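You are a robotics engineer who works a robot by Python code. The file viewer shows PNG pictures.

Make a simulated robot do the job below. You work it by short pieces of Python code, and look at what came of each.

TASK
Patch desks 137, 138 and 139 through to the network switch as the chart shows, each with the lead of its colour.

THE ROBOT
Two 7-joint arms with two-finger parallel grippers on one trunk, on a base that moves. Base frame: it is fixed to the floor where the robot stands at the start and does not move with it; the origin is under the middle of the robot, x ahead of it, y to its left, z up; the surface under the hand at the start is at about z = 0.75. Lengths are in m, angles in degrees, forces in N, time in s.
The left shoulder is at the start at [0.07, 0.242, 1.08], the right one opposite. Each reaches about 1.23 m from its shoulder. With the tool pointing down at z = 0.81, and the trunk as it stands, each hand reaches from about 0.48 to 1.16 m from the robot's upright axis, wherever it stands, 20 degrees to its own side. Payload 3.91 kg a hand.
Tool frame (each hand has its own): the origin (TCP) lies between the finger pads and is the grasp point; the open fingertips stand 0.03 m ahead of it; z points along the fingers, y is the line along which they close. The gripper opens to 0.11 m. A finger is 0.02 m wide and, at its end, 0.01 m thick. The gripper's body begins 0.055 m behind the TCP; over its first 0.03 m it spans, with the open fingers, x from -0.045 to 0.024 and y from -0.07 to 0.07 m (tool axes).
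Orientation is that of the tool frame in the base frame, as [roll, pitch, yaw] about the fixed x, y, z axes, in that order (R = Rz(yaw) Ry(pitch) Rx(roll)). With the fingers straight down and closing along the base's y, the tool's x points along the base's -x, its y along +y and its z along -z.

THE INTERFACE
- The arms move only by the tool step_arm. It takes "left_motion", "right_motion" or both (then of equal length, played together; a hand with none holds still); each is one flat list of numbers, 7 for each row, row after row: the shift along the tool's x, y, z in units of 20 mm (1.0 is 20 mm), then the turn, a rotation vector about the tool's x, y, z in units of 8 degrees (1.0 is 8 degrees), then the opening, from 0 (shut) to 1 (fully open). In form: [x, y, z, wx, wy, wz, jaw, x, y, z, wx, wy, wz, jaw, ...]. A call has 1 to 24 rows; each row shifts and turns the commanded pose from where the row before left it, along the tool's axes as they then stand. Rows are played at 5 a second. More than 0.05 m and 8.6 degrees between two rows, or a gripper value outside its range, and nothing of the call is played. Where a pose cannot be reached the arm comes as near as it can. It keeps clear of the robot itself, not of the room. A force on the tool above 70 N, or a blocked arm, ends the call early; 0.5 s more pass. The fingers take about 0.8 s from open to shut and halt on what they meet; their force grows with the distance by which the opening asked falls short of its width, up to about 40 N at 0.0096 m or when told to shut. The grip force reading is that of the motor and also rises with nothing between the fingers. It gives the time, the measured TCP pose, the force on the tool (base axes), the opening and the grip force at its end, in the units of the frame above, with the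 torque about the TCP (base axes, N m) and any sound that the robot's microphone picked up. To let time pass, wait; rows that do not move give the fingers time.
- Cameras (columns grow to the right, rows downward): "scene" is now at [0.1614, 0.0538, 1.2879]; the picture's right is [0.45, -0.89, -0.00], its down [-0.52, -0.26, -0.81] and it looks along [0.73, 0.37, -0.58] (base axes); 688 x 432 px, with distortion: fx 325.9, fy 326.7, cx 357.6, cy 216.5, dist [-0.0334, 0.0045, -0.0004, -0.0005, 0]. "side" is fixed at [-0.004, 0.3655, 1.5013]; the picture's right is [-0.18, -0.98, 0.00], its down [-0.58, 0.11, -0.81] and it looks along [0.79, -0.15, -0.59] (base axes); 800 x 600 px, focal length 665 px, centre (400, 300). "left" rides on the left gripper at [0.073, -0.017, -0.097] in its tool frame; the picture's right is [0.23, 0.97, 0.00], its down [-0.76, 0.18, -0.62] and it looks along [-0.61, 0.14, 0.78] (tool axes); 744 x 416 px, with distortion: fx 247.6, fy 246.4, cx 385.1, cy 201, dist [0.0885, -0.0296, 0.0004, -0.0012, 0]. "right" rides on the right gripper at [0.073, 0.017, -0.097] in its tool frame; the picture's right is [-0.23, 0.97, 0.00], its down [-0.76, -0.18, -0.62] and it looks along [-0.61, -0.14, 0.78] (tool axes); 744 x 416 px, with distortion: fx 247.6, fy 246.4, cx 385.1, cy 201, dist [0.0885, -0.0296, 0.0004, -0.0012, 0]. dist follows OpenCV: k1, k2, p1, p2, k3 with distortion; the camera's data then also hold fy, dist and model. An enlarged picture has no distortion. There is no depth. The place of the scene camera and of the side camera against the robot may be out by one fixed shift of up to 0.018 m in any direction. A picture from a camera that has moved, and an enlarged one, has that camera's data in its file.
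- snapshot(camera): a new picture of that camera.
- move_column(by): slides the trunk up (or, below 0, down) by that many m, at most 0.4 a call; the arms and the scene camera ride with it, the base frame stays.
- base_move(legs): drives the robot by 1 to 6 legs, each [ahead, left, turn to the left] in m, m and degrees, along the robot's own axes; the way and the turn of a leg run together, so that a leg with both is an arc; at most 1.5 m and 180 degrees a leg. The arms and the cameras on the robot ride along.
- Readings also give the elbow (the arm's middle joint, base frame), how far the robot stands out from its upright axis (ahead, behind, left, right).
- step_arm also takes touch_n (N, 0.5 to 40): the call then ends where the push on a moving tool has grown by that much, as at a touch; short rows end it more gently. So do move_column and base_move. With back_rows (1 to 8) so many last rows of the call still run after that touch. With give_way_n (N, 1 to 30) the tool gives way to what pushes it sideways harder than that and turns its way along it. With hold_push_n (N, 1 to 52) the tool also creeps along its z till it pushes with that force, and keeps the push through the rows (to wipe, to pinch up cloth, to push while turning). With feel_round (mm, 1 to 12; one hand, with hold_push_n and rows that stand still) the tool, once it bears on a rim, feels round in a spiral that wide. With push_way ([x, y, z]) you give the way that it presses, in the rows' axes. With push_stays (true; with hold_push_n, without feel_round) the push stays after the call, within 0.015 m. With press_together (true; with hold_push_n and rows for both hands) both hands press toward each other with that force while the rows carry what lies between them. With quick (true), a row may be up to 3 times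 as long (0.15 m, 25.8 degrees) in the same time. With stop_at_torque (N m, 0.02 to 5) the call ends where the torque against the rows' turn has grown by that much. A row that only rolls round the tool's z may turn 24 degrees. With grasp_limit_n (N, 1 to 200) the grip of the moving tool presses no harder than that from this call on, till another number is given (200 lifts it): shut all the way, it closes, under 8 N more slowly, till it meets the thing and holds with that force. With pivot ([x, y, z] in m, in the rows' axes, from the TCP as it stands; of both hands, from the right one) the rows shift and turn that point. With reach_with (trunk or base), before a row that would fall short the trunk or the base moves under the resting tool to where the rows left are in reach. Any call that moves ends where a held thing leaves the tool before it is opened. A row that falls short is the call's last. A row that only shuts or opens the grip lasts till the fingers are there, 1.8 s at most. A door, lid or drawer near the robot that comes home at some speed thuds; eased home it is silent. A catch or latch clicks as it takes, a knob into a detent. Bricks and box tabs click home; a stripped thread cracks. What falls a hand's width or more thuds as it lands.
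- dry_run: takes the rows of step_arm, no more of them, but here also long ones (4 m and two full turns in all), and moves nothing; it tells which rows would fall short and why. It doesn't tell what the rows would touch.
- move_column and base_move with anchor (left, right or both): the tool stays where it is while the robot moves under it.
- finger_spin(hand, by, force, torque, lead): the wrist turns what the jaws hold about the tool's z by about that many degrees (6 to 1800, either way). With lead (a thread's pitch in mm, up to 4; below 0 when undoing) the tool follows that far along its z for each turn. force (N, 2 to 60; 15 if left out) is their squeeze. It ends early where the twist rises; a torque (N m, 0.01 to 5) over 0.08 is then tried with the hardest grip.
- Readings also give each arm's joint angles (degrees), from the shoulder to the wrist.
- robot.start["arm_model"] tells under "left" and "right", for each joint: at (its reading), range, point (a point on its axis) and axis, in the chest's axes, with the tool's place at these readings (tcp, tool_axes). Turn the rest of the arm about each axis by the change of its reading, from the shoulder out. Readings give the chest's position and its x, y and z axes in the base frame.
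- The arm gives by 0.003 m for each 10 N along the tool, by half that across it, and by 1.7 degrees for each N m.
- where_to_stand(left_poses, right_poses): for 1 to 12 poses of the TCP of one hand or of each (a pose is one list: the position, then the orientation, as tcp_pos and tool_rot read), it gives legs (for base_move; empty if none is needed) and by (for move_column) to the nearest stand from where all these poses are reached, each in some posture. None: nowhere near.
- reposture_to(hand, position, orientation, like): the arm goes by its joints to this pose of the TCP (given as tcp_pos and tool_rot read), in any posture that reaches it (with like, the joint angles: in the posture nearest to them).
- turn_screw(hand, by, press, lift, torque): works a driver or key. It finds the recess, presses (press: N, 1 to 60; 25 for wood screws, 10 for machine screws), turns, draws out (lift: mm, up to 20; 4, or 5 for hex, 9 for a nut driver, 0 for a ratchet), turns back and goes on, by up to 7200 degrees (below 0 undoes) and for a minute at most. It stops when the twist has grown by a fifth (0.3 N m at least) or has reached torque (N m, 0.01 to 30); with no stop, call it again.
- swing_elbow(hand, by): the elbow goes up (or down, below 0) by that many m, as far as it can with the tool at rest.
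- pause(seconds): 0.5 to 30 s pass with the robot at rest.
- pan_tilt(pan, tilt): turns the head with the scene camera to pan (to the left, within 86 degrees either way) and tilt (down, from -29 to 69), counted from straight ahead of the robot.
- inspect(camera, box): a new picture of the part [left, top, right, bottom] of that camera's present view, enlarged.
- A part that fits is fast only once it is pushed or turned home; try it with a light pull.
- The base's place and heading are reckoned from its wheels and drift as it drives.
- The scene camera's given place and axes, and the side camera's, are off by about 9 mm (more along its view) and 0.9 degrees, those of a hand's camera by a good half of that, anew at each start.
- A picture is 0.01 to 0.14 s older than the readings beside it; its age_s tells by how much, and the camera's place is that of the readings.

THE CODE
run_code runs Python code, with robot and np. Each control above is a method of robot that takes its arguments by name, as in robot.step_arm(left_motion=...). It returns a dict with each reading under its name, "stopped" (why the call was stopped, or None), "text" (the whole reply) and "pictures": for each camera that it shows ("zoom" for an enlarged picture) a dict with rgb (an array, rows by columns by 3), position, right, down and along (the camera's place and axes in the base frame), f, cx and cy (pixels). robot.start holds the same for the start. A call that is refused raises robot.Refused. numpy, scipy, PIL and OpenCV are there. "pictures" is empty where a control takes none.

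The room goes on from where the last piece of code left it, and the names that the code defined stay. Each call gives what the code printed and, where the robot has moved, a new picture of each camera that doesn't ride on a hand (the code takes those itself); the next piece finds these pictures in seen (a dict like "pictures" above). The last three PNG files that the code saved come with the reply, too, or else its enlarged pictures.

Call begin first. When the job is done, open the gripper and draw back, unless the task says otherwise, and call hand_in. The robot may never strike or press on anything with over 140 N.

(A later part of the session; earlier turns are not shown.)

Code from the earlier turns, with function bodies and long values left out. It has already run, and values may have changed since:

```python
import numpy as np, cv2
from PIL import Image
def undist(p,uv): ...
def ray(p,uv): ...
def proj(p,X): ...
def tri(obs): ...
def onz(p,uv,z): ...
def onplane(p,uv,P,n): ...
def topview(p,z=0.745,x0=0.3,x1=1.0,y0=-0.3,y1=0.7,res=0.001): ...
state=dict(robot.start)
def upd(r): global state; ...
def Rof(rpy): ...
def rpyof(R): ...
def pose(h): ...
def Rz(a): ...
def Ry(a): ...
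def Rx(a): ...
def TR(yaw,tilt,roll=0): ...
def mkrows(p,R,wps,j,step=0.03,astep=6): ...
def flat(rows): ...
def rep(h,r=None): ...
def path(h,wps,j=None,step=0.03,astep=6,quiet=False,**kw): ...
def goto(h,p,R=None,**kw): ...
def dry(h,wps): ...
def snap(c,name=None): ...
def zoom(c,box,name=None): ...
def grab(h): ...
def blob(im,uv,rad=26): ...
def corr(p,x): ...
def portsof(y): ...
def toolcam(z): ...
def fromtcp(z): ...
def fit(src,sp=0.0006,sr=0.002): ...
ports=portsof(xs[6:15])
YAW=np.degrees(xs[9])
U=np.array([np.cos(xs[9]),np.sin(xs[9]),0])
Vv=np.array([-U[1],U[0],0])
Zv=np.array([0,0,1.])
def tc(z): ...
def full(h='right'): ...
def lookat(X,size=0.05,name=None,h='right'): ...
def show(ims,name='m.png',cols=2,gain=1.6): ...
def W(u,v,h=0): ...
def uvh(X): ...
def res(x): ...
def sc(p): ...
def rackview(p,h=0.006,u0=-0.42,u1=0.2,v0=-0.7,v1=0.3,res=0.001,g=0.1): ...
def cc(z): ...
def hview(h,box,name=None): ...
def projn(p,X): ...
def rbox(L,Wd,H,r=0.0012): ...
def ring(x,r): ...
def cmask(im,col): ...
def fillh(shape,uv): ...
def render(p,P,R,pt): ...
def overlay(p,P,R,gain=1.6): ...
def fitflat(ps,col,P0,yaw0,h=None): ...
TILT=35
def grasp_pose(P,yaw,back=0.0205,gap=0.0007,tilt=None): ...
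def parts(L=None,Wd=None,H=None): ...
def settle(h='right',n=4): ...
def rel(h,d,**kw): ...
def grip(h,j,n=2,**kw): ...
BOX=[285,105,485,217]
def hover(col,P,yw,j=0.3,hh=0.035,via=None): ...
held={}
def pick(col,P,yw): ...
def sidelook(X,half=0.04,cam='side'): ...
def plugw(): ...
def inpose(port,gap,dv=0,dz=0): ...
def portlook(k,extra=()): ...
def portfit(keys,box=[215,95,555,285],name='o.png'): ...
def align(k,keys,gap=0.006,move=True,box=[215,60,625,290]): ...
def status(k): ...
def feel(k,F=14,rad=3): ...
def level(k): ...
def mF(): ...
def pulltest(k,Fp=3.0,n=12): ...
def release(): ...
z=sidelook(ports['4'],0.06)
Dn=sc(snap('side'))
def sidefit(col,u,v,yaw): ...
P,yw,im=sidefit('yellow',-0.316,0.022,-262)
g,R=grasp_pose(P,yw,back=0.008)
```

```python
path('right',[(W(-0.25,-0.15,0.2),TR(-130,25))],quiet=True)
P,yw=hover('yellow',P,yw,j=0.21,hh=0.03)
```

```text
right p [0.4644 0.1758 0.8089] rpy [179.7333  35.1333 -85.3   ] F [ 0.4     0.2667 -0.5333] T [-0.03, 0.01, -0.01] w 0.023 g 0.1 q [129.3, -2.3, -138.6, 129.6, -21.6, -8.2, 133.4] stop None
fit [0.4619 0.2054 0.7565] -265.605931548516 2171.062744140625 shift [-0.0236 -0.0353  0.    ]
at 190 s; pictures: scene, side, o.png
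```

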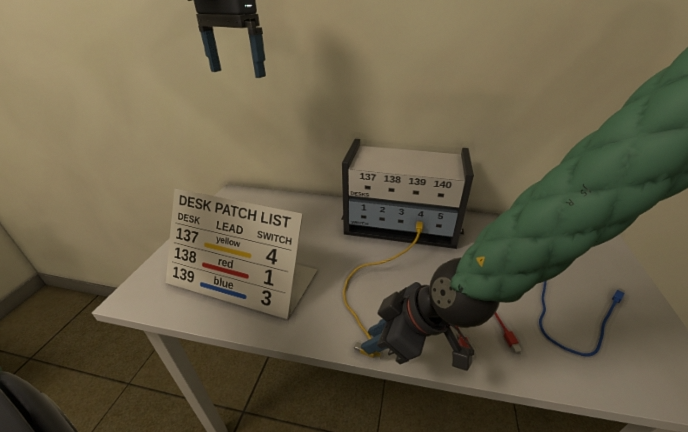

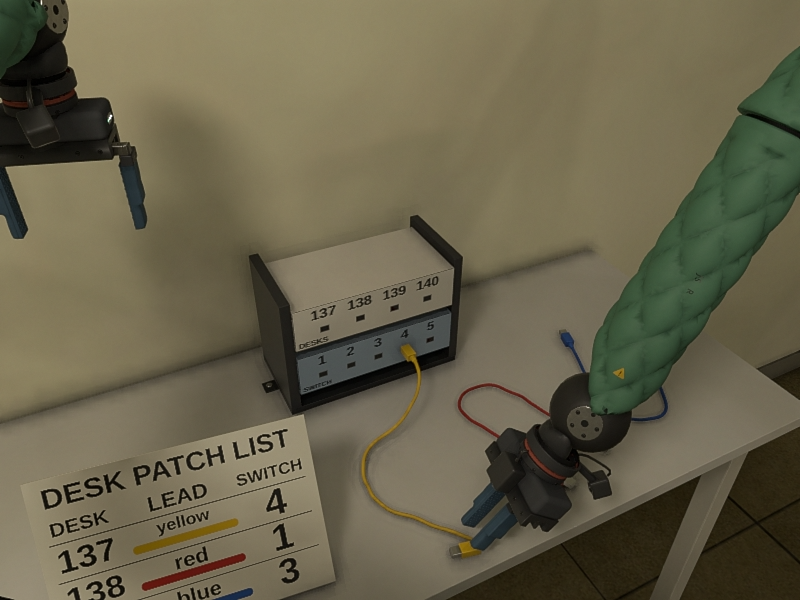

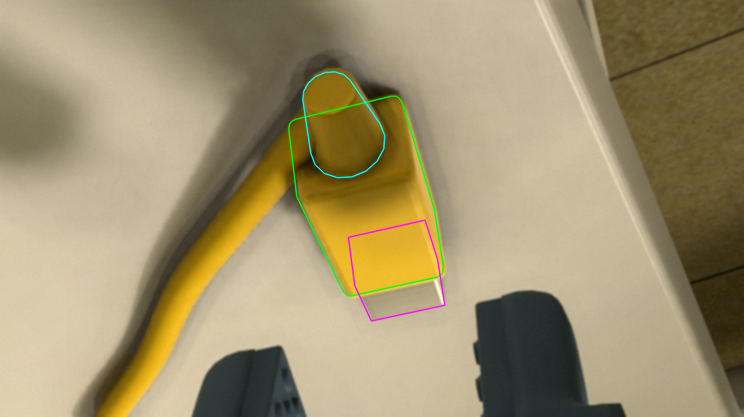

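```python
g,R=grasp_pose(P,yw,back=0.006)
g=g+Rz(yw)[:,1]*0.0015
goto('right',g+[0,0,0.02],R,quiet=True)
goto('right',g+[0,0,0.006],R,step=0.004,quiet=True)
goto('right',g+[0,0,0.0005],R,step=0.0007,touch_n=3)
z0=hview('right',BOX)
grip('right',0.0,4)
z1=hview('right',BOX);show([z0,z1])
p,R=pose('right');held['R']=TR(0,TILT).T;held['P']=(R.T@(P-p))*[1,0,1]
def plugpose(Pw,yaw):
    R=Rz(yaw)@held['R'].T;return Pw-R@held['P'],R
def bootpose(Bw,yaw): return plugpose(Bw+Rz(yaw)[:,0]*0.035,yaw)
wps=[bootpose(W(-0.32,0.0,0.016),-262),bootpose(W(-0.31,0.0,0.02),-215),bootpose(W(-0.305,0.0,0.02),-165),bootpose(W(-0.30,0.0,0.02),-120),bootpose(W(-0.295,0.0,0.015),-80)]
dry('right',wps)
```

```text
right p [0.4599 0.1917 0.7798] rpy [-179.9, 35.1, -85.6] F [0.7, -0.6, -0.2] T [0.01, -0.02, 0.02] w 0.023 g 0.1 q [127.6, -6.5, -140.0, 128.1, -24.8, -11.8, 137.8] stop None
  ERR 0.0031578011183344074 -24.8, -11.8, 137.8]
right_elbow: [0.5102, -0.1553, 1.3805]
right joints allow a turn about the tool's z of: [200.0, -70.0]
trunk travel left (down, up): [-0.522, 0.418]
robot x, y, heading: [0.0014, 0.001, -0.0]
stands out: [0.704, 0.27, 0.811, 0.313]
chest position: [0.0077, 0.0054, 1.0753]
chest axes: [[1.0, 0.0, -0.0074], [0.0, 1.0, -0.0052], [0.0074, 0.0052, 1.0]]
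head pan, tilt: [26.7, 35.0]
right p [0.46   0.1918 0.7798] rpy [-180.0, 35.1, -85.6] F [-0.4, 0.0, 0.7] T [-0.03, 0.03, 0.01] w 0.0139 g 39.9 q [127.6, -6.5, -139.9, 128.0, -24.7, -11.6, 137.8] stop None
every row is in reach
at 196 s; pictures: scene, side, m.png
```

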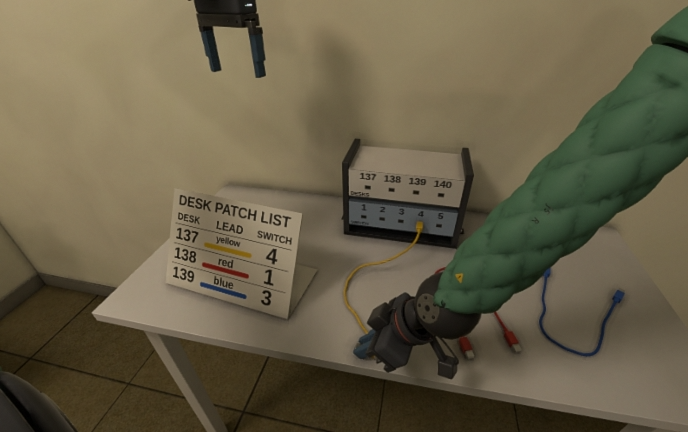

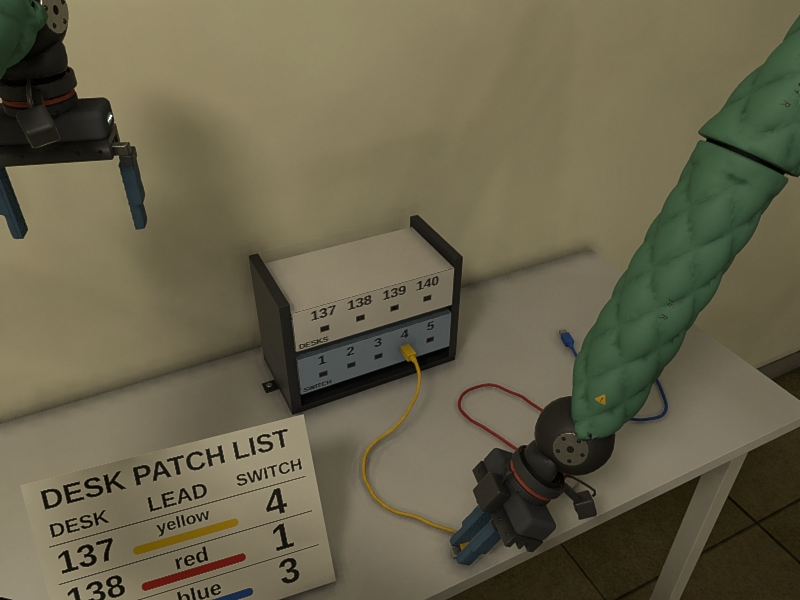

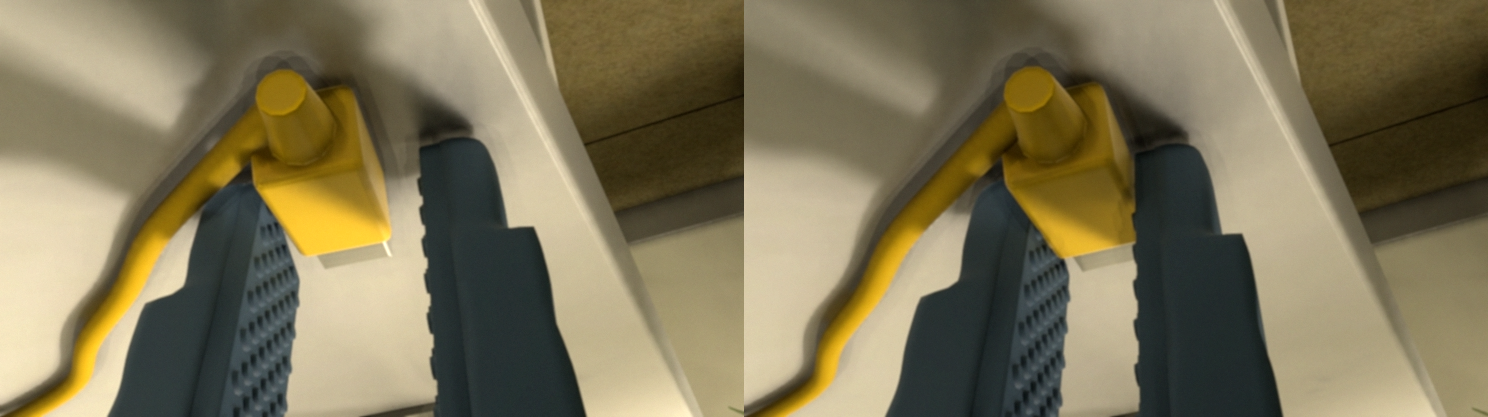

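```python
wps=[bootpose(W(-0.32,0.0,0.018),-262),bootpose(W(-0.31,0.0,0.022),-215),bootpose(W(-0.305,-0.005,0.022),-165),bootpose(W(-0.30,-0.015,0.022),-120),bootpose(W(-0.295,-0.02,0.016),-90)]
path('right',wps,step=0.008,astep=4)
```

```text
right p [0.5008 0.133  0.7916] rpy [-179.8, 35.6, 89.8] F [0.3, 0.4, -0.4] T [0.02, -0.01, -0.05] w 0.0139 g 40.4 q [107.1, -3.7, -118.1, 110.7, -72.4, 91.2, 15.4] stop None
  ERR 0.004271448246446115 .4, 91.2, 15.4]
right_elbow: [0.5896, -0.1784, 1.2171]
right joints allow a turn about the tool's z of: [170.0, -190.0]
trunk travel left (down, up): [-0.522, 0.418]
robot x, y, heading: [0.0014, 0.001, -0.0]
stands out: [0.705, 0.27, 0.811, 0.309]
chest position: [0.0077, 0.0068, 1.0751]
chest axes: [[1.0, -0.0001, -0.0079], [0.0, 1.0, -0.0055], [0.0079, 0.0055, 1.0]]
head pan, tilt: [26.7, 35.0]
at 206 s; pictures: scene, side
```

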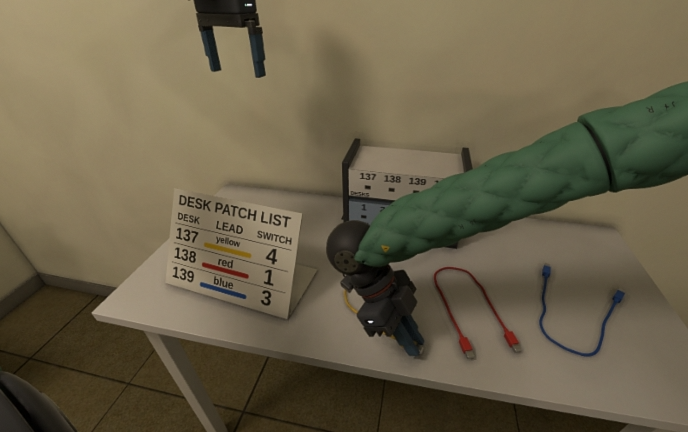

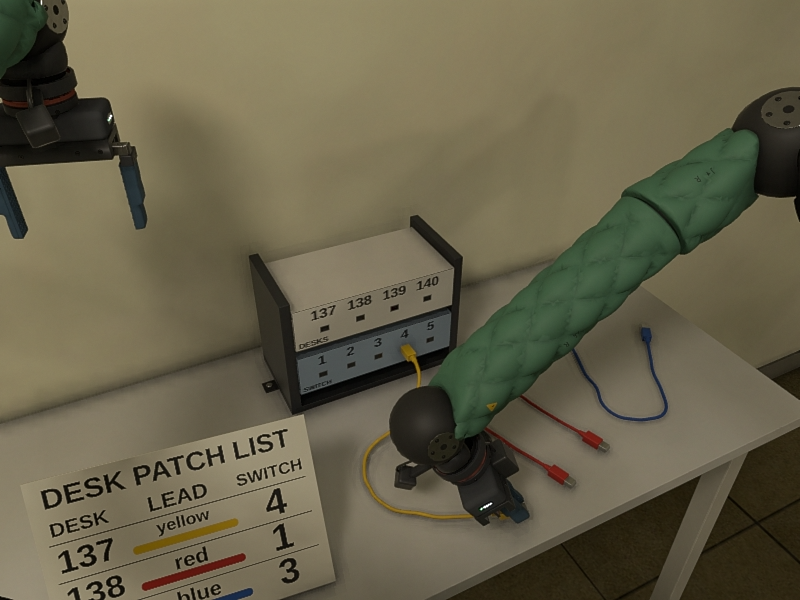

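```python
rel('right',[0,0,-0.014],step=0.0008,touch_n=3.5,quiet=True);rep('right')
rel('right',[0,0,0.0008],quiet=True)
grip('right',0.28,3)
rel('right',[0,0,0.08],step=0.012,quiet=True)
goto('right',W(-0.17,-0.36,0.2),TR(-120,35))
Dn=sc(snap('side'));Image.fromarray(rackview(Dn)).save('t1.png')
P,yw,im=sidefit('red',-0.243,-0.232,-145)
P,yw=hover('red',P,yw)
```

```text
right p [0.5007 0.1352 0.7803] rpy [-179.9, 35.6, 89.7] F [1.2, -0.2, 2.0] T [-0.04, -0.01, -0.01] w 0.0139 g 39.8 q [106.3, -4.3, -118.7, 110.2, -73.0, 90.8, 15.8] stop stopped in row 16 (right hand): the force on the tool changed by as much as was asked; the commanded pose now lies on the row's line, as far along as the tool got
right p [0.5    0.1363 0.782 ] rpy [-179.9, 35.6, 90.3] F [0.5, -0.4, 0.0] T [0.0, 0.0, 0.01] w 0.0309 g 0.0 q [106.4, -4.2, -118.6, 110.3, -73.2, 90.9, 15.3] stop None
right p [ 0.7154 -0.1355  0.9474] rpy [-180.0, 35.0, 59.8] F [0.0, -0.4, -0.7] T [0.01, -0.01, -0.03] w 0.0309 g 0.1 q [117.0, 25.6, -122.2, 100.8, -66.1, 102.3, 3.9] stop None
  ERR 0.0049655948226337236 , 102.3, 3.9]
right_elbow: [0.5256, -0.446, 1.2882]
right joints allow a turn about the tool's z of: [180.0, -180.0]
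trunk travel left (down, up): [-0.521, 0.419]
robot x, y, heading: [0.0014, 0.001, -0.0]
stands out: [0.835, 0.27, 0.809, 0.538]
chest position: [0.0092, 0.0025, 1.0767]
chest axes: [[1.0, 0.0001, -0.0086], [-0.0001, 1.0, -0.0027], [0.0086, 0.0027, 1.0]]
head pan, tilt: [26.7, 35.0]
red [ 0.5967 -0.0397  0.7565] -143.95426975830503 43.96299743652344 [-0.258  -0.2375  0.006 ]
right p [ 0.6196 -0.0247  0.82  ] rpy [-179.5   34.6   36.3] F [ 0.     -0.4333  0.3333] T [0.02, -0.03, 0.0] w 0.0329 g 0.1 q [108.8, 18.5, -123.4, 104.8, -55.6, 87.0, 35.0] stop None
fit [ 0.5948 -0.0375  0.7565] -145.59309271351702 731.8269653320312 shift [-1.9456  2.1509  0.    ]
at 221 s; pictures: scene, side, t1.png, o.png
```

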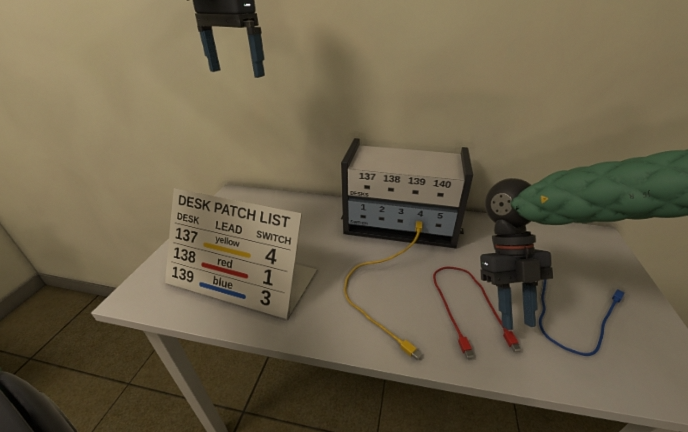

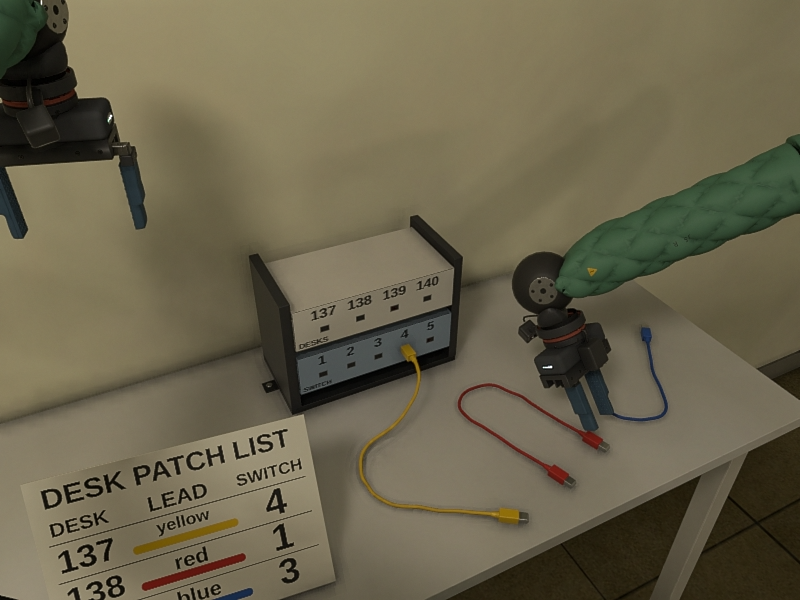

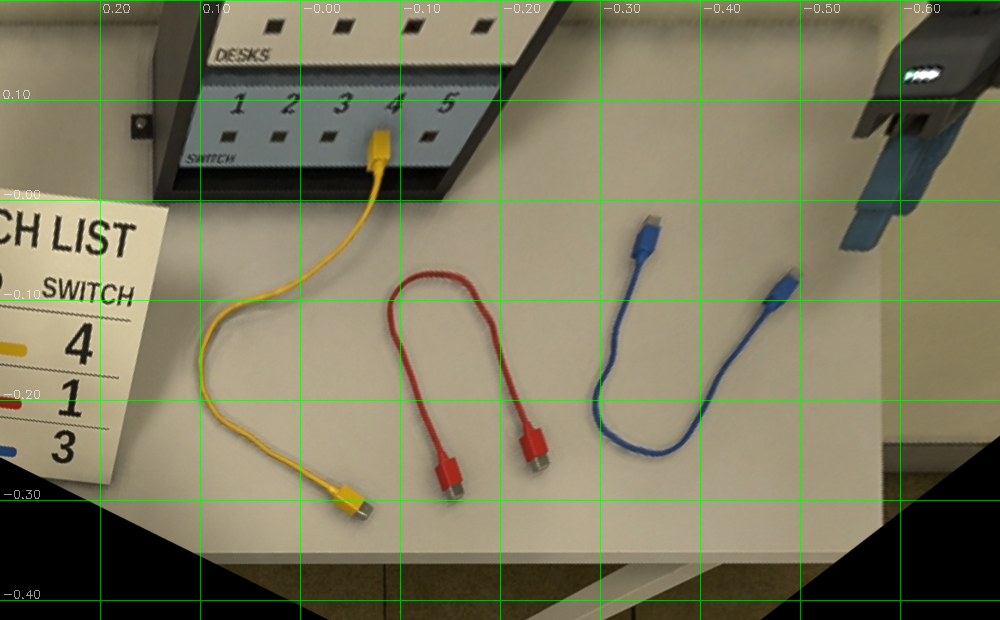

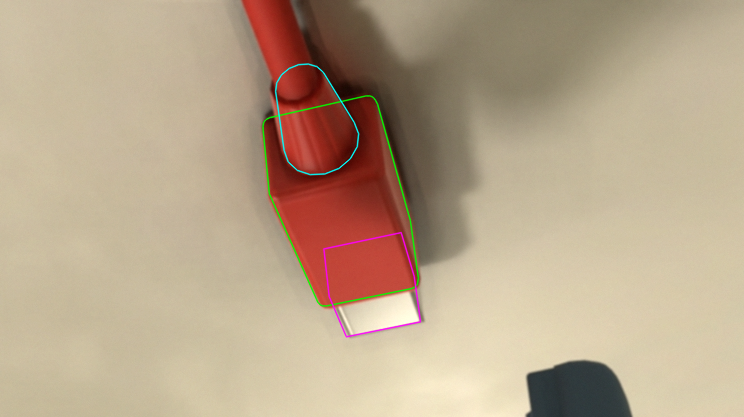

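```python
pick('red',P,-144.6);held['R']=TR(0,TILT).T
path('right',[(W(-0.21,-0.20,0.20),TR(-120,35)),(W(-0.16,-0.12,0.27),TR(-60,35))],step=0.012,astep=4)
```

```text
right p [ 0.6189 -0.0211  0.7806] rpy [179.8, 35.0, 35.5] F [1.0, -1.2, 1.4] T [-0.04, 0.05, 0.04] w 0.0327 g 0.2 q [105.9, 17.2, -124.5, 103.6, -57.5, 85.3, 36.0] stop stopped in row 11 (right hand): the force on the tool changed by as much as was asked; the commanded pose now lies on the row's line, as far along as the tool got
before shut [ 0.6191 -0.0206  0.7814] g [ 0.6191 -0.0202  0.7813] plug in tool [-0.0084  0.0003  0.0363] -146.46260151860983 791.8460693359375
right p [ 0.6195 -0.0212  0.7825] rpy [180.0, 35.0, 35.1] F [-0.5, 0.0, 0.5] T [0.01, -0.02, -0.02] w 0.0139 g 40.1 q [105.9, 17.3, -124.4, 103.6, -57.3, 85.4, 36.2] stop None
right p [ 0.6191 -0.0217  0.8226] rpy [179.9, 34.9, 35.2] F [0.0, -0.4, 0.0] T [0.03, -0.02, -0.02] w 0.0139 g 39.6 q [108.4, 18.3, -122.7, 104.5, -55.5, 87.7, 36.3] stop None
right p [0.6571 0.1048 1.0202] rpy [-179.6, 35.4, 119.9] F [0.1, 0.3, 0.3] T [-0.02, -0.01, 0.0] w 0.0139 g 40.3 q [122.1, 6.8, -111.1, 105.5, -80.1, 98.1, -30.4] stop None
  ERR 0.003804014075619323 0.1, 98.1, -30.4]
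right_elbow: [0.5363, -0.2741, 1.3528]
right joints allow a turn about the tool's z of: [210.0, -140.0]
trunk travel left (down, up): [-0.521, 0.419]
robot x, y, heading: [0.0014, 0.001, -0.0]
stands out: [0.704, 0.27, 0.811, 0.349]
chest position: [0.0083, 0.0061, 1.0755]
chest axes: [[1.0, -0.0001, -0.008], [0.0, 1.0, -0.0049], [0.008, 0.0049, 1.0]]
head pan, tilt: [26.7, 35.0]
at 240 s; pictures: scene, side, m.png
```

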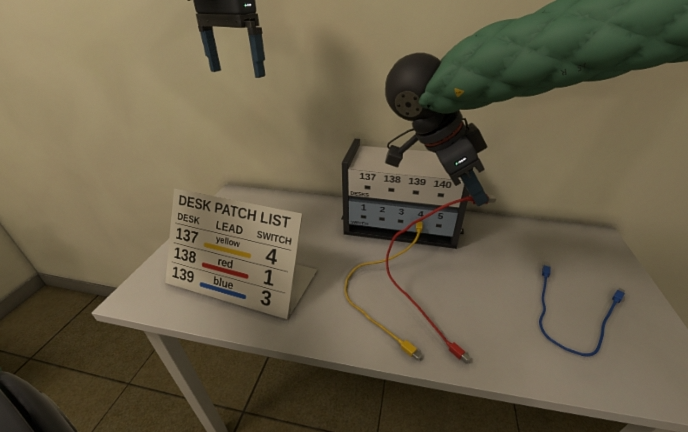

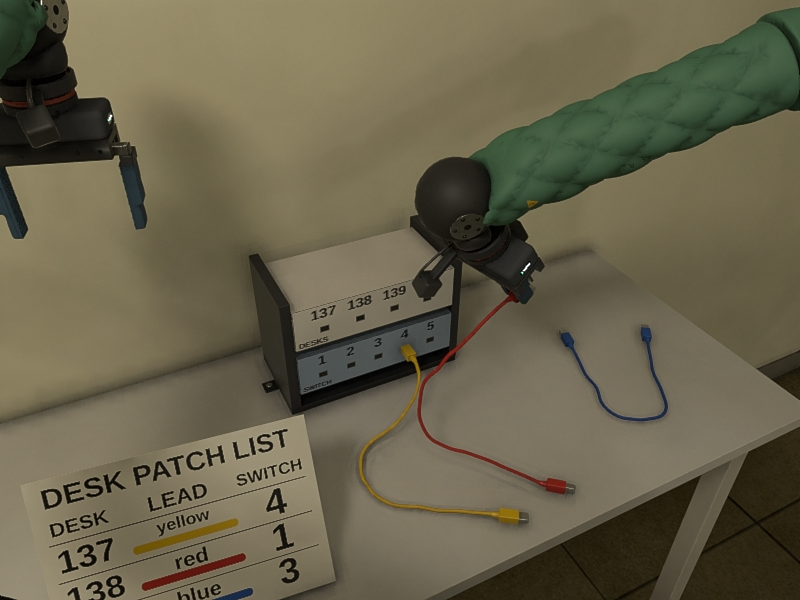

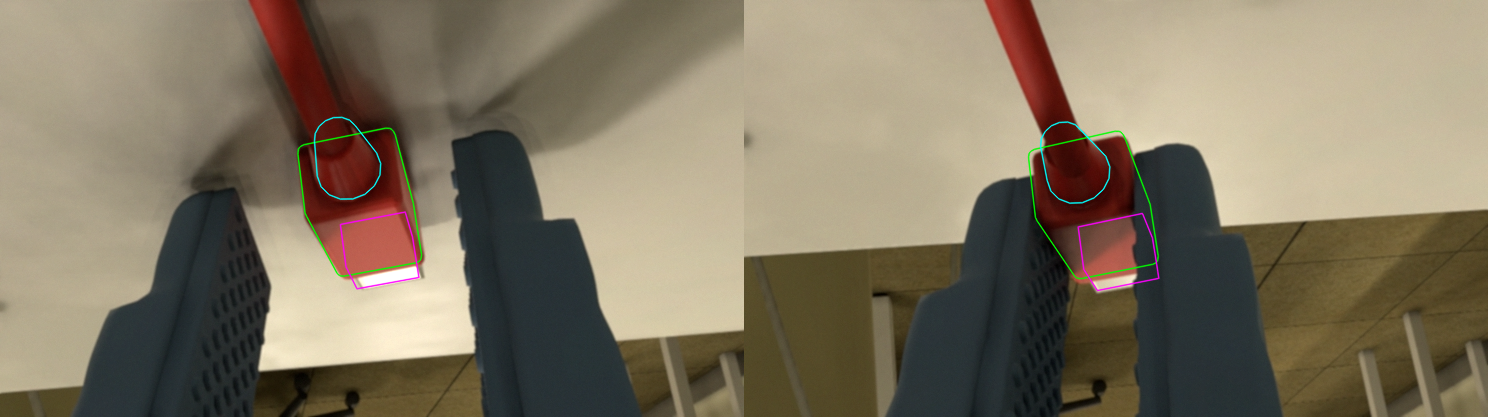

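```python
path('right',[(W(-0.11,0.0,0.22),TR(10,35)),(W(-0.085,0.08,0.14),TR(YAW,35)),inpose(ports['1'],0.02,0,0)],step=0.012,astep=4)
goto('right',*inpose(ports['1'],0.010,0,0),step=0.008);settle(n=3)
align('1',['2','3'],move=False,box=[150,60,560,290])
```

```text
right p [0.6905 0.3323 0.8408] rpy [179.4, 35.3, -163.4] F [-0.1, -0.9, 0.2] T [0.04, 0.0, 0.05] w 0.0139 g 39.3 q [106.4, -5.2, -113.5, 97.7, -115.9, 62.4, -81.8] stop None
right p [0.6998 0.336  0.8429] rpy [-179.8, 35.0, -163.0] F [0.6, -0.1, -0.1] T [-0.01, -0.03, -0.02] w 0.0139 g 40.2 q [106.4, -5.6, -113.5, 96.0, -114.7, 62.3, -83.7] stop None
port shift u,v,z mm [-3.1489  3.8668  2.4864] res [-6.5 -4.9  6.8  5.4 -4.5  1.9  1.2]
tip-port [-8.2393 -3.2178 -2.1689] [-0.1652  0.001   0.1694]
at 251 s; pictures: scene, side, o.png
```

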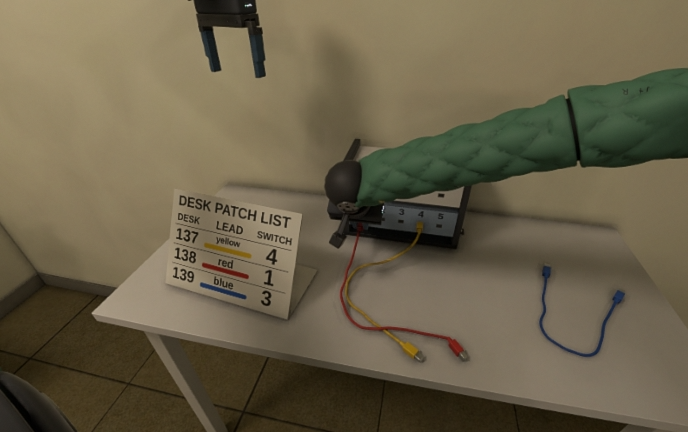

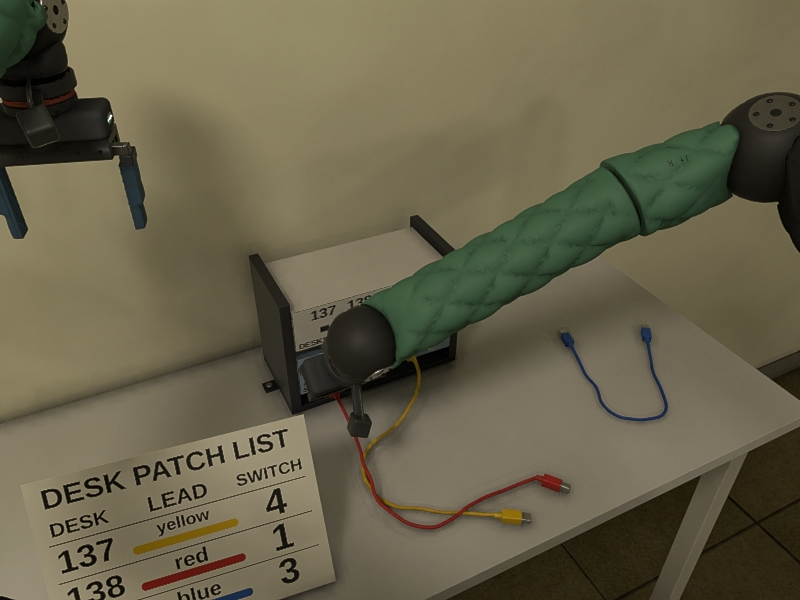

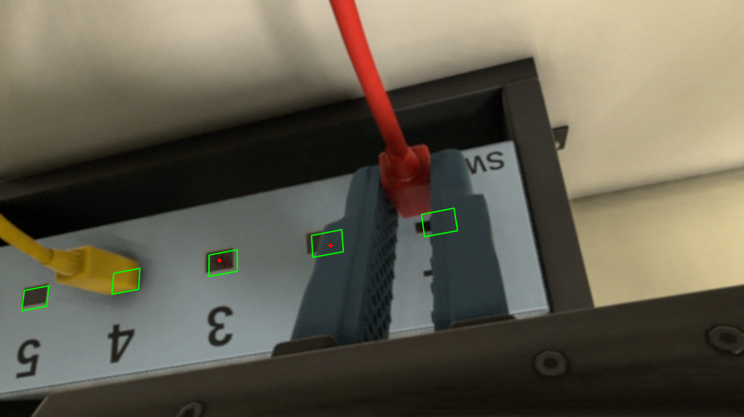

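```python
def align(k,keys,gap=0.005,move=True,box=[150,60,560,290],bv=0.0004,bz=0.0005):
    d,Pw,Rw=portfit(keys,box);tip=Pw+Rw[:,0]*0.013
    e=uvh(tip)-uvh(ports[k]+d);print('tip-port',e*1000,rpyof(Rz(-YAW)@Rw))
    if move: rel('right',U*(-gap-e[0])+Vv*(bv-e[1])+Zv*(bz-e[2]),step=0.004,quiet=True)
    return e
align('1',['3','5']);settle(n=2)
e=align('1',['3','5'],move=False)
z,p,im=portlook('1');show([im,z['rgb']*1.6],gain=1)
```

```text
port shift u,v,z mm [-0.3281  0.3369 -0.0457] res [-0.3  0.2  0.3 -0.2 -0.5  0.2 -0. ]
tip-port [-11.06     0.3121   0.3632] [-0.1652  0.001   0.1694]
port shift u,v,z mm [-0.0638 -0.5723 -0.799 ] res [ 0.1  0.1 -0.  -0.1 -0.1 -0.3 -0.4]
tip-port [-4.9993  0.7607  1.269 ] [-0.1654 -0.0109  0.16  ]
at 253 s; pictures: scene, side, o.png, m.png
```

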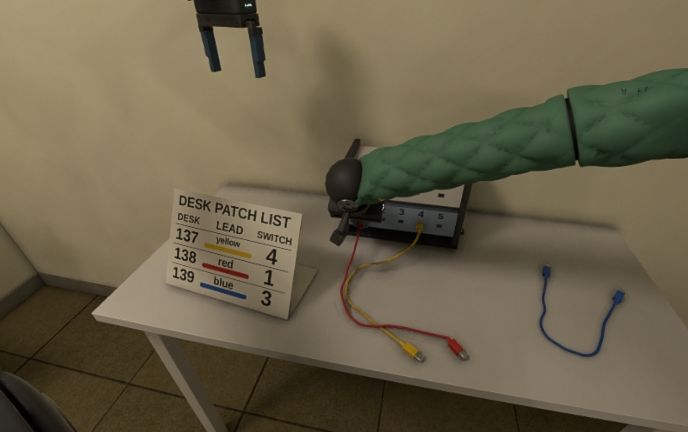

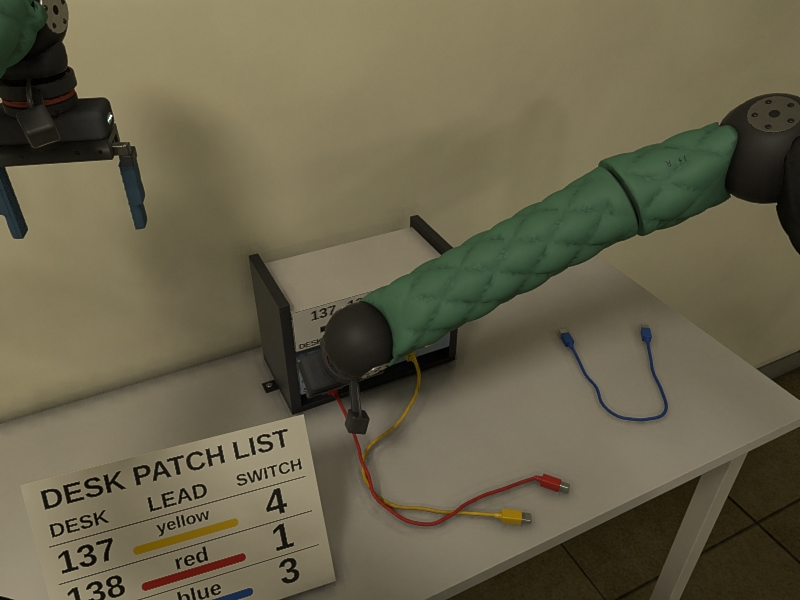

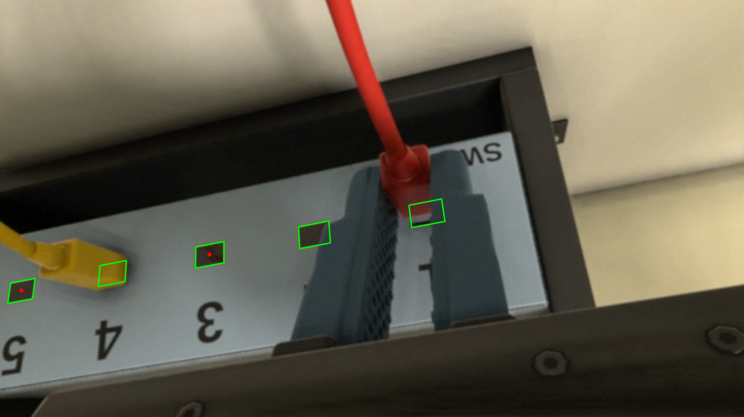

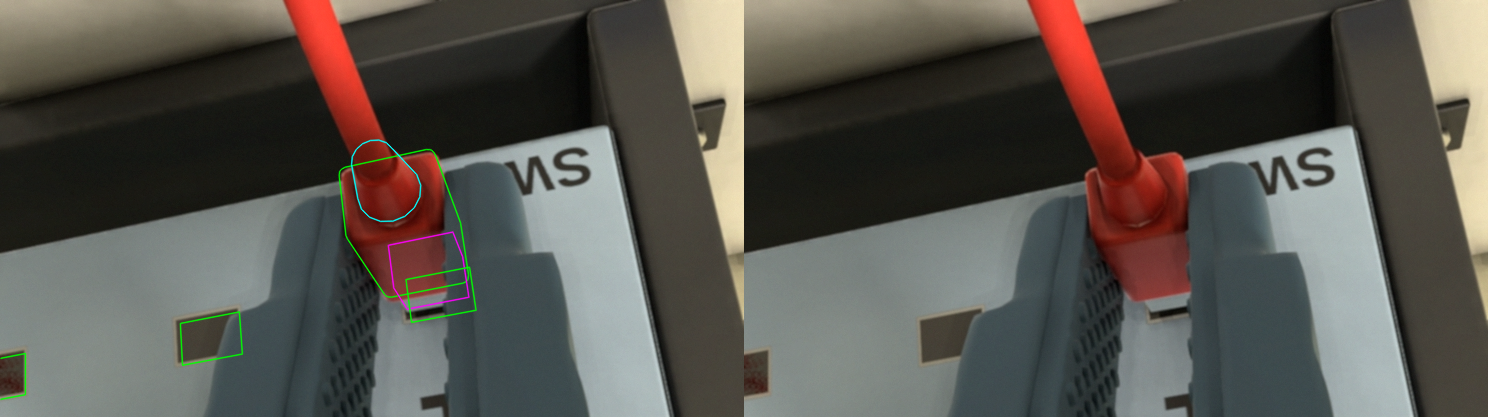

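```python
rel('right',-Vv*0.0003-Zv*0.0005,quiet=True)
r=rel('right',U*0.016,step=0.0008,touch_n=5,quiet=True);status('1')
z0,p,im0=portlook('1')
r=feel('1');print(state['right_tool_rot'])
z,p,im=portlook('1');show([im0,im],gain=1)
```

```text
tip-port mm [-0.  -0.2  0.3] F uvz [-0.7 -0.4  1.5] T [0.01, -0.08, -0.03] w 0.0139 | stopped in row 8 (right hand): the force on the tool changed by as much as was asked; the commanded pose now lies on the row's line, as far along as the tool got []
tip-port mm [9.3 0.7 0.6] F uvz [-1.7 -1.5  0. ] T [-0.1, -0.12, -0.02] w 0.0139 | stopped in row 4 (right hand): it sank and bears again, or is held from two sides; the commanded pose is now the measured one ['the right tool went since the first touch: [0.0069, 0.002, 0.0034]', 'heard: snap']
[-179.5, 29.5, -162.6]
at 260 s; pictures: scene, side, m.png
```

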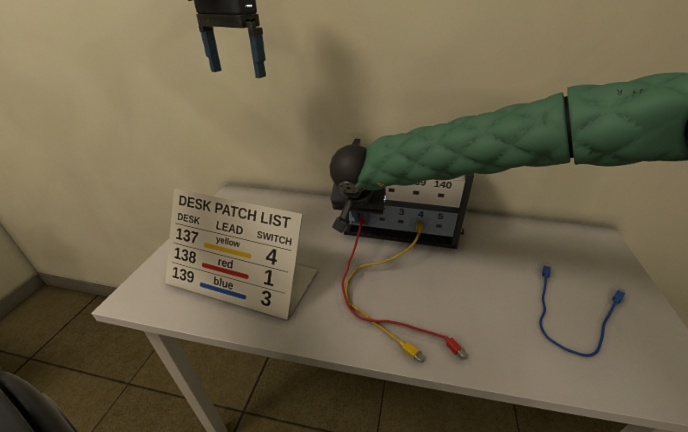

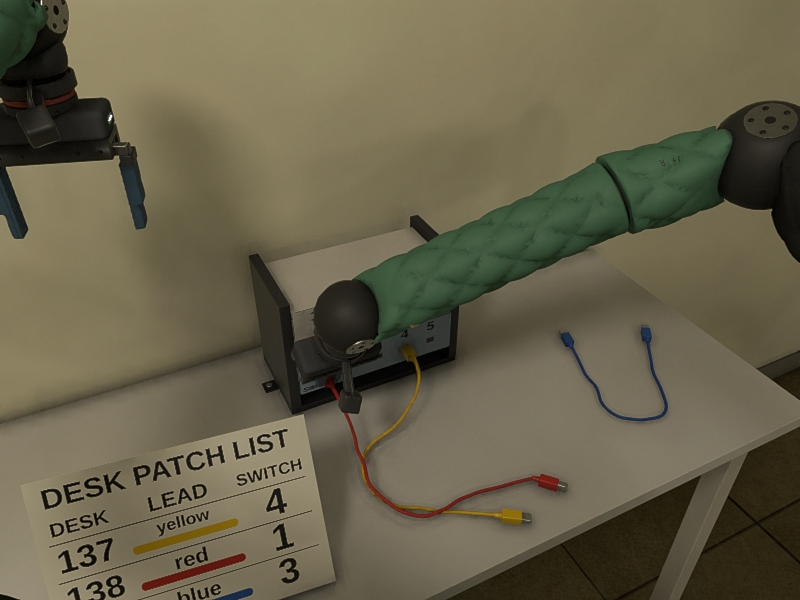

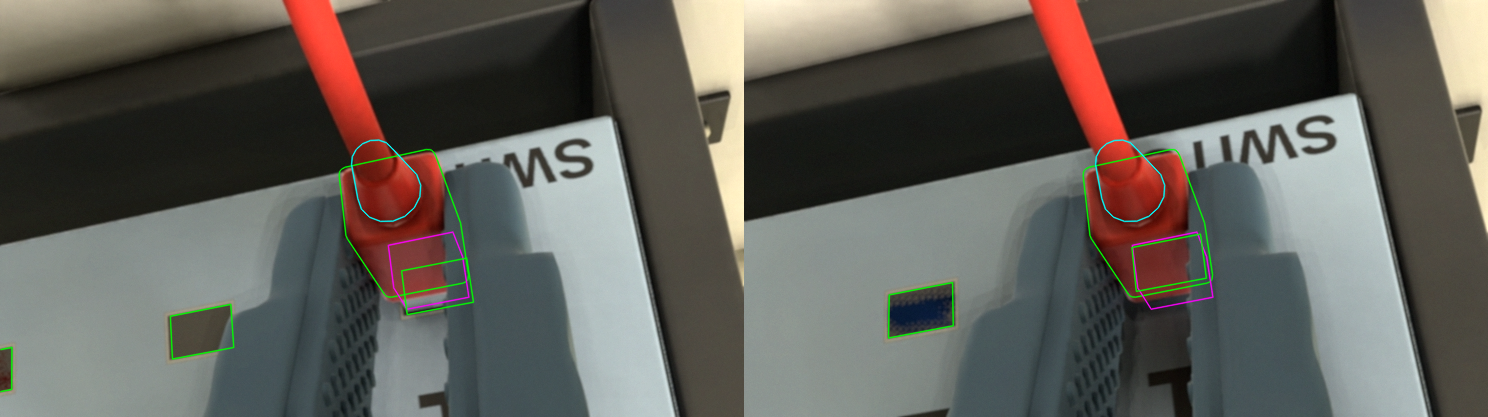

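```python
def home(k,Fp=9):
    for i in range(8):
        rel('right',U*0.001,step=0.0005,quiet=True);t=state['text'];upd(robot.pause(seconds=0.5))
        Pw,Rw=plugw();print('push',((uvh(Pw+Rw[:,0]*0.013)-uvh(ports[k]))*1000).round(1),mF().round(1),state['right_tool_rot'],[l for l in (t+'\n'+state['text']).split('\n') if 'heard' in l])
        if mF()[0]<-Fp: break
level('1');home('1');pulltest('1')
```

```text
tip-port mm [9.4 1.3 0.9] F uvz [ 2.4 -1.7 -1.1] T [-0.05, -0.04, -0.05] w 0.0135 | None []
[179.7, 35.2, -163.5] [2.69, -1.04, -1.18]
push [9.3 1.3 0.7] [-3.8 -3.4 -3.7] [179.8, 34.7, -163.6] []
push [9.4 1.2 0.8] [-6.6 -1.5 -1.2] [179.7, 34.8, -163.6] []
push [9.3 1.3 0.7] [-7.1 -1.9 -3.1] [179.7, 34.5, -163.5] []
push [10.3  0.8  1.8] [-9.8 -2.4 -1.1] [179.7, 34.6, -163.3] []
0 [10.4  0.7  1.8] [-9.4 -2.6 -1.4] []
1 [10.4  0.7  1.8] [-7.  -2.4 -1.2] []
2 [10.4  0.7  1.8] [-7.2 -1.8 -1.1] []
3 [10.4  0.6  1.8] [-4.2 -1.3 -1.3] []
4 [10.5  0.7  2. ] [-1.  -1.9 -0.7] []
5 [10.4  0.6  1.8] [ 2.  -1.2 -0.6] []
6 [10.4  0.5  1.8] [ 4.6 -0.1 -0.7] []
at 274 s; pictures: scene, side
```

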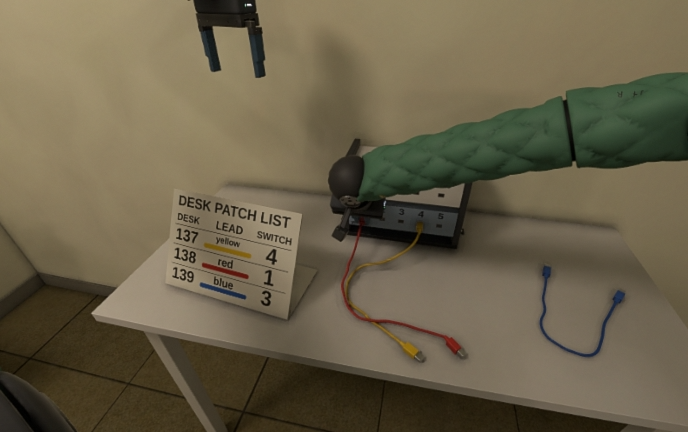

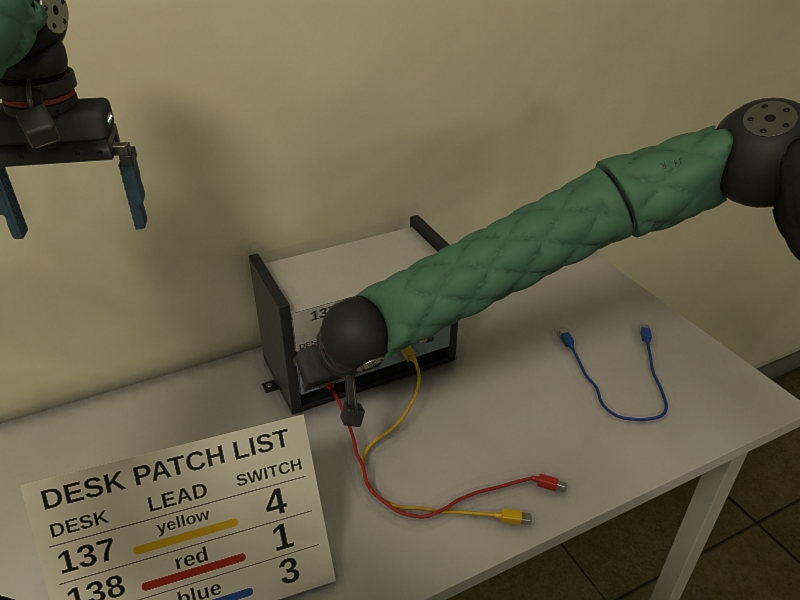

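```python
def release():
    rel('right',U*0.0016,quiet=True);upd(robot.pause(seconds=0.5));print(mF())
    grip('right',0.26,3)
    p,R=pose('right')
    path('right',[(p-R[:,2]*0.03,R),(p-R[:,2]*0.03-U*0.03+Zv*0.10,R)],step=0.01)
release()
goto('right',W(-0.15,-0.30,0.22),TR(10,35))
z=sidelook((ports['1']+ports['4'])/2-U*0.02,0.08)
im=overlay(z,ports['1']-U*0.001,Rz(YAW));z2=dict(z);z2['rgb']=im
Image.fromarray(overlay(z2,ports['4']-U*0.001,Rz(YAW),gain=1)).save('o1.png')
P,yw,im=sidefit('blue',-0.04,-0.345,0)
P,yw=hover('blue',P,yw)
```

```text
[ 2.6731 -0.6252 -0.94  ]
right p [0.719  0.3421 0.8441] rpy [179.7, 35.1, -163.5] F [0.8, 0.3, -0.5] T [0.0, -0.01, 0.02] w 0.0283 g 0.1 q [105.6, -5.8, -113.4, 93.2, -114.4, 61.4, -85.6] stop None
right p [0.6738 0.3266 0.9675] rpy [179.7, 35.2, -163.5] F [-0.4, 0.6, 0.1] T [0.02, 0.02, 0.01] w 0.0283 g 0.1 q [113.8, -2.0, -106.2, 100.2, -106.6, 67.1, -87.1] stop None
right p [ 0.7175 -0.0666  0.9702] rpy [179.7, 35.2, -169.9] F [-0.5, 0.2, -0.3] T [0.02, 0.01, -0.03] w 0.0283 g 0.1 q [119.3, 37.9, -116.9, 124.0, -112.4, 61.8, -96.6] stop None
blue [ 0.8457 -0.0811  0.7565] -0.2762204624267222 127.43958282470703 [-0.0314 -0.3488  0.006 ]
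right p [ 0.8145 -0.0823  0.8178] rpy [-179.9   34.9  179.5] F [ 0.2333 -0.0333 -0.3333] T [-0.05, 0.01, -0.01] w 0.0327 g 0.1 q [106.9, 32.0, -122.3, 110.4, -123.9, 59.4, -86.8] stop None
fit [ 0.8452 -0.0824  0.7565] -0.7816851249778307 961.0184326171875 shift [-0.5271 -1.2364  0.    ]
at 287 s; pictures: scene, side, o1.png, o.png
```

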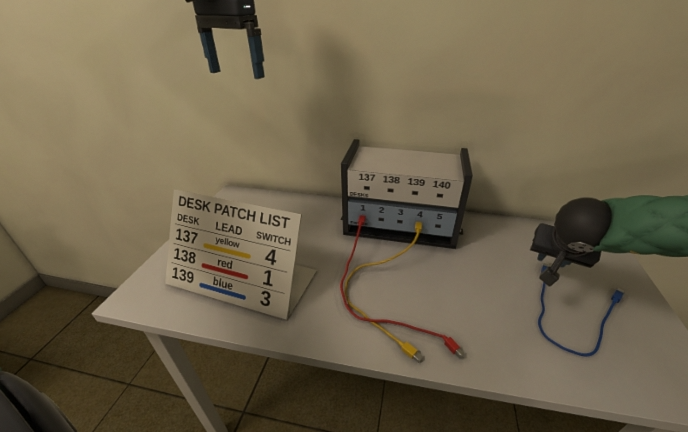

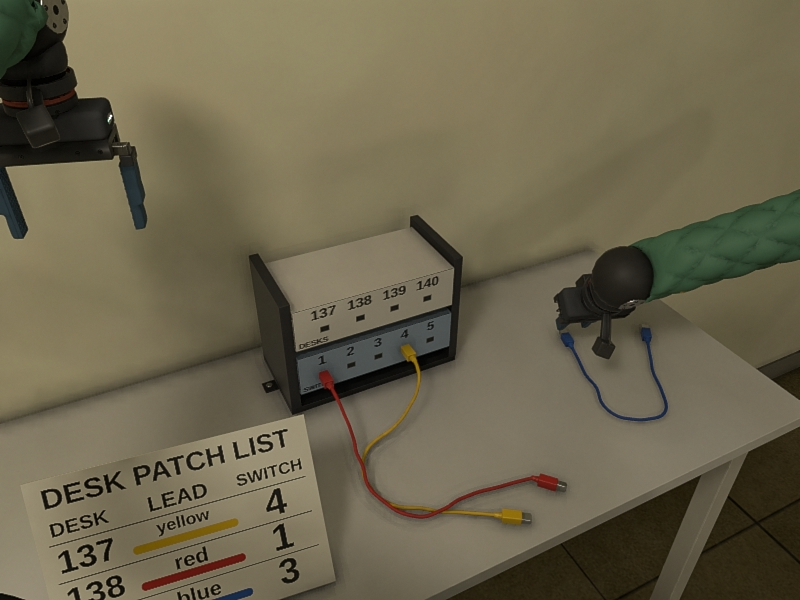

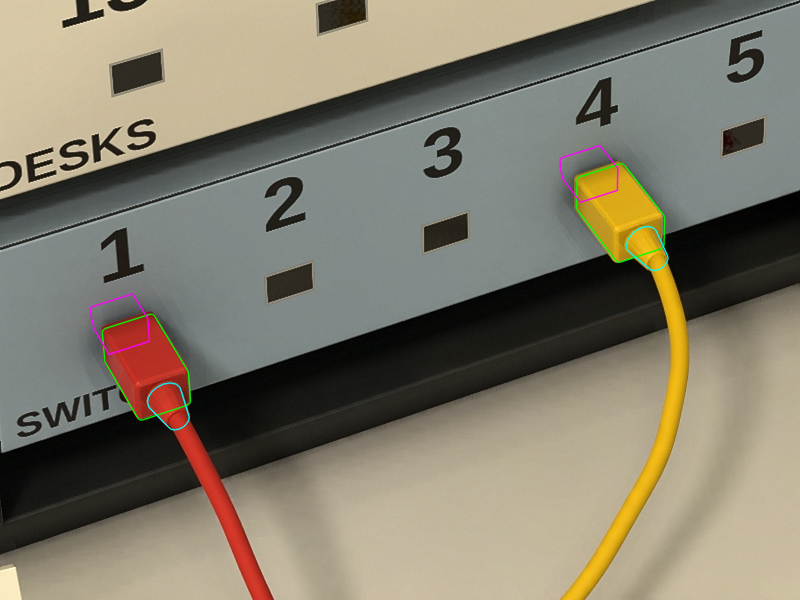

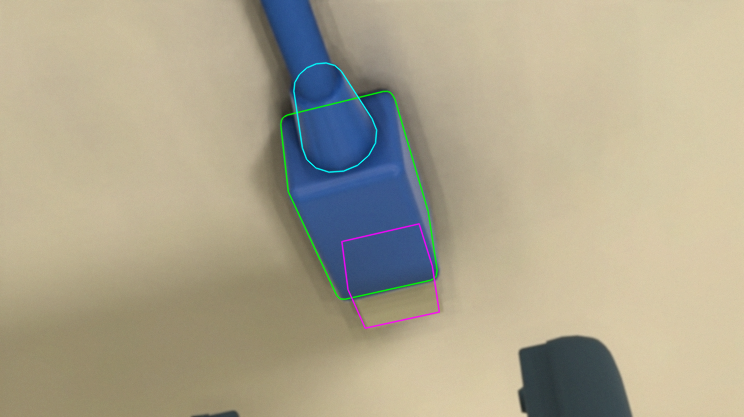

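```python
pick('blue',P,yw);held['R']=TR(0,TILT).T
path('right',[(W(-0.10,-0.25,0.13),TR(10,35)),(W(-0.09,-0.08,0.16),TR(YAW,35)),inpose(ports['3'],0.02,0,0.04),inpose(ports['3'],0.012,0,0)],step=0.012,astep=4)
goto('right',*inpose(ports['3'],0.010,0,0),step=0.008);settle(n=3)
e=align('3',['2','5'],move=False,box=[170,60,580,290])
```

```text
right p [ 0.8159 -0.0825  0.7794] rpy [-180.0, 35.0, 179.5] F [0.2, -0.1, 2.4] T [0.03, -0.03, 0.0] w 0.0327 g 0.1 q [103.8, 31.4, -122.8, 109.3, -127.3, 58.7, -85.1] stop stopped in row 13 (right hand): the force on the tool changed by as much as was asked; the commanded pose now lies on the row's line, as far along as the tool got
before shut [ 0.8154 -0.0833  0.7811] g [ 0.8154 -0.082   0.7813] plug in tool [-0.0073 -0.0008  0.0351] -6.072359735349069 1987.450927734375
right p [ 0.8146 -0.0817  0.78  ] rpy [180.0, 35.2, 179.5] F [0.5, 1.3, 0.7] T [-0.01, 0.0, 0.02] w 0.0137 g 40.4 q [103.7, 31.5, -122.7, 109.6, -127.9, 58.8, -84.7] stop None
right p [ 0.8164 -0.0814  0.8201] rpy [-180.0, 35.4, 179.5] F [-0.7, 0.5, 0.0] T [0.02, 0.0, 0.02] w 0.0137 g 40.4 q [106.4, 32.3, -121.4, 110.5, -124.4, 59.9, -87.0] stop None
right p [0.7264 0.2469 0.8436] rpy [179.8, 34.5, -163.5] F [-0.4, -0.8, -1.4] T [-0.02, -0.02, -0.01] w 0.0137 g 40.0 q [104.7, 4.4, -113.1, 102.1, -118.0, 62.2, -86.6] stop None
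right p [0.7286 0.247  0.8407] rpy [179.6, 35.0, -163.6] F [-1.2, 0.6, -0.3] T [-0.01, 0.01, -0.01] w 0.0137 g 39.6 q [104.6, 4.3, -113.2, 102.0, -118.8, 62.1, -86.2] stop None
port shift u,v,z mm [0.1985 0.6925 0.6554] res [ 0.1  0.  -0.1 -0.1  0.3  0.3  0.3]
tip-port [-10.8155  -0.507    0.5488] [0.3211 0.0004 0.0105]
at 311 s; pictures: scene, side, m.png, o.png
```

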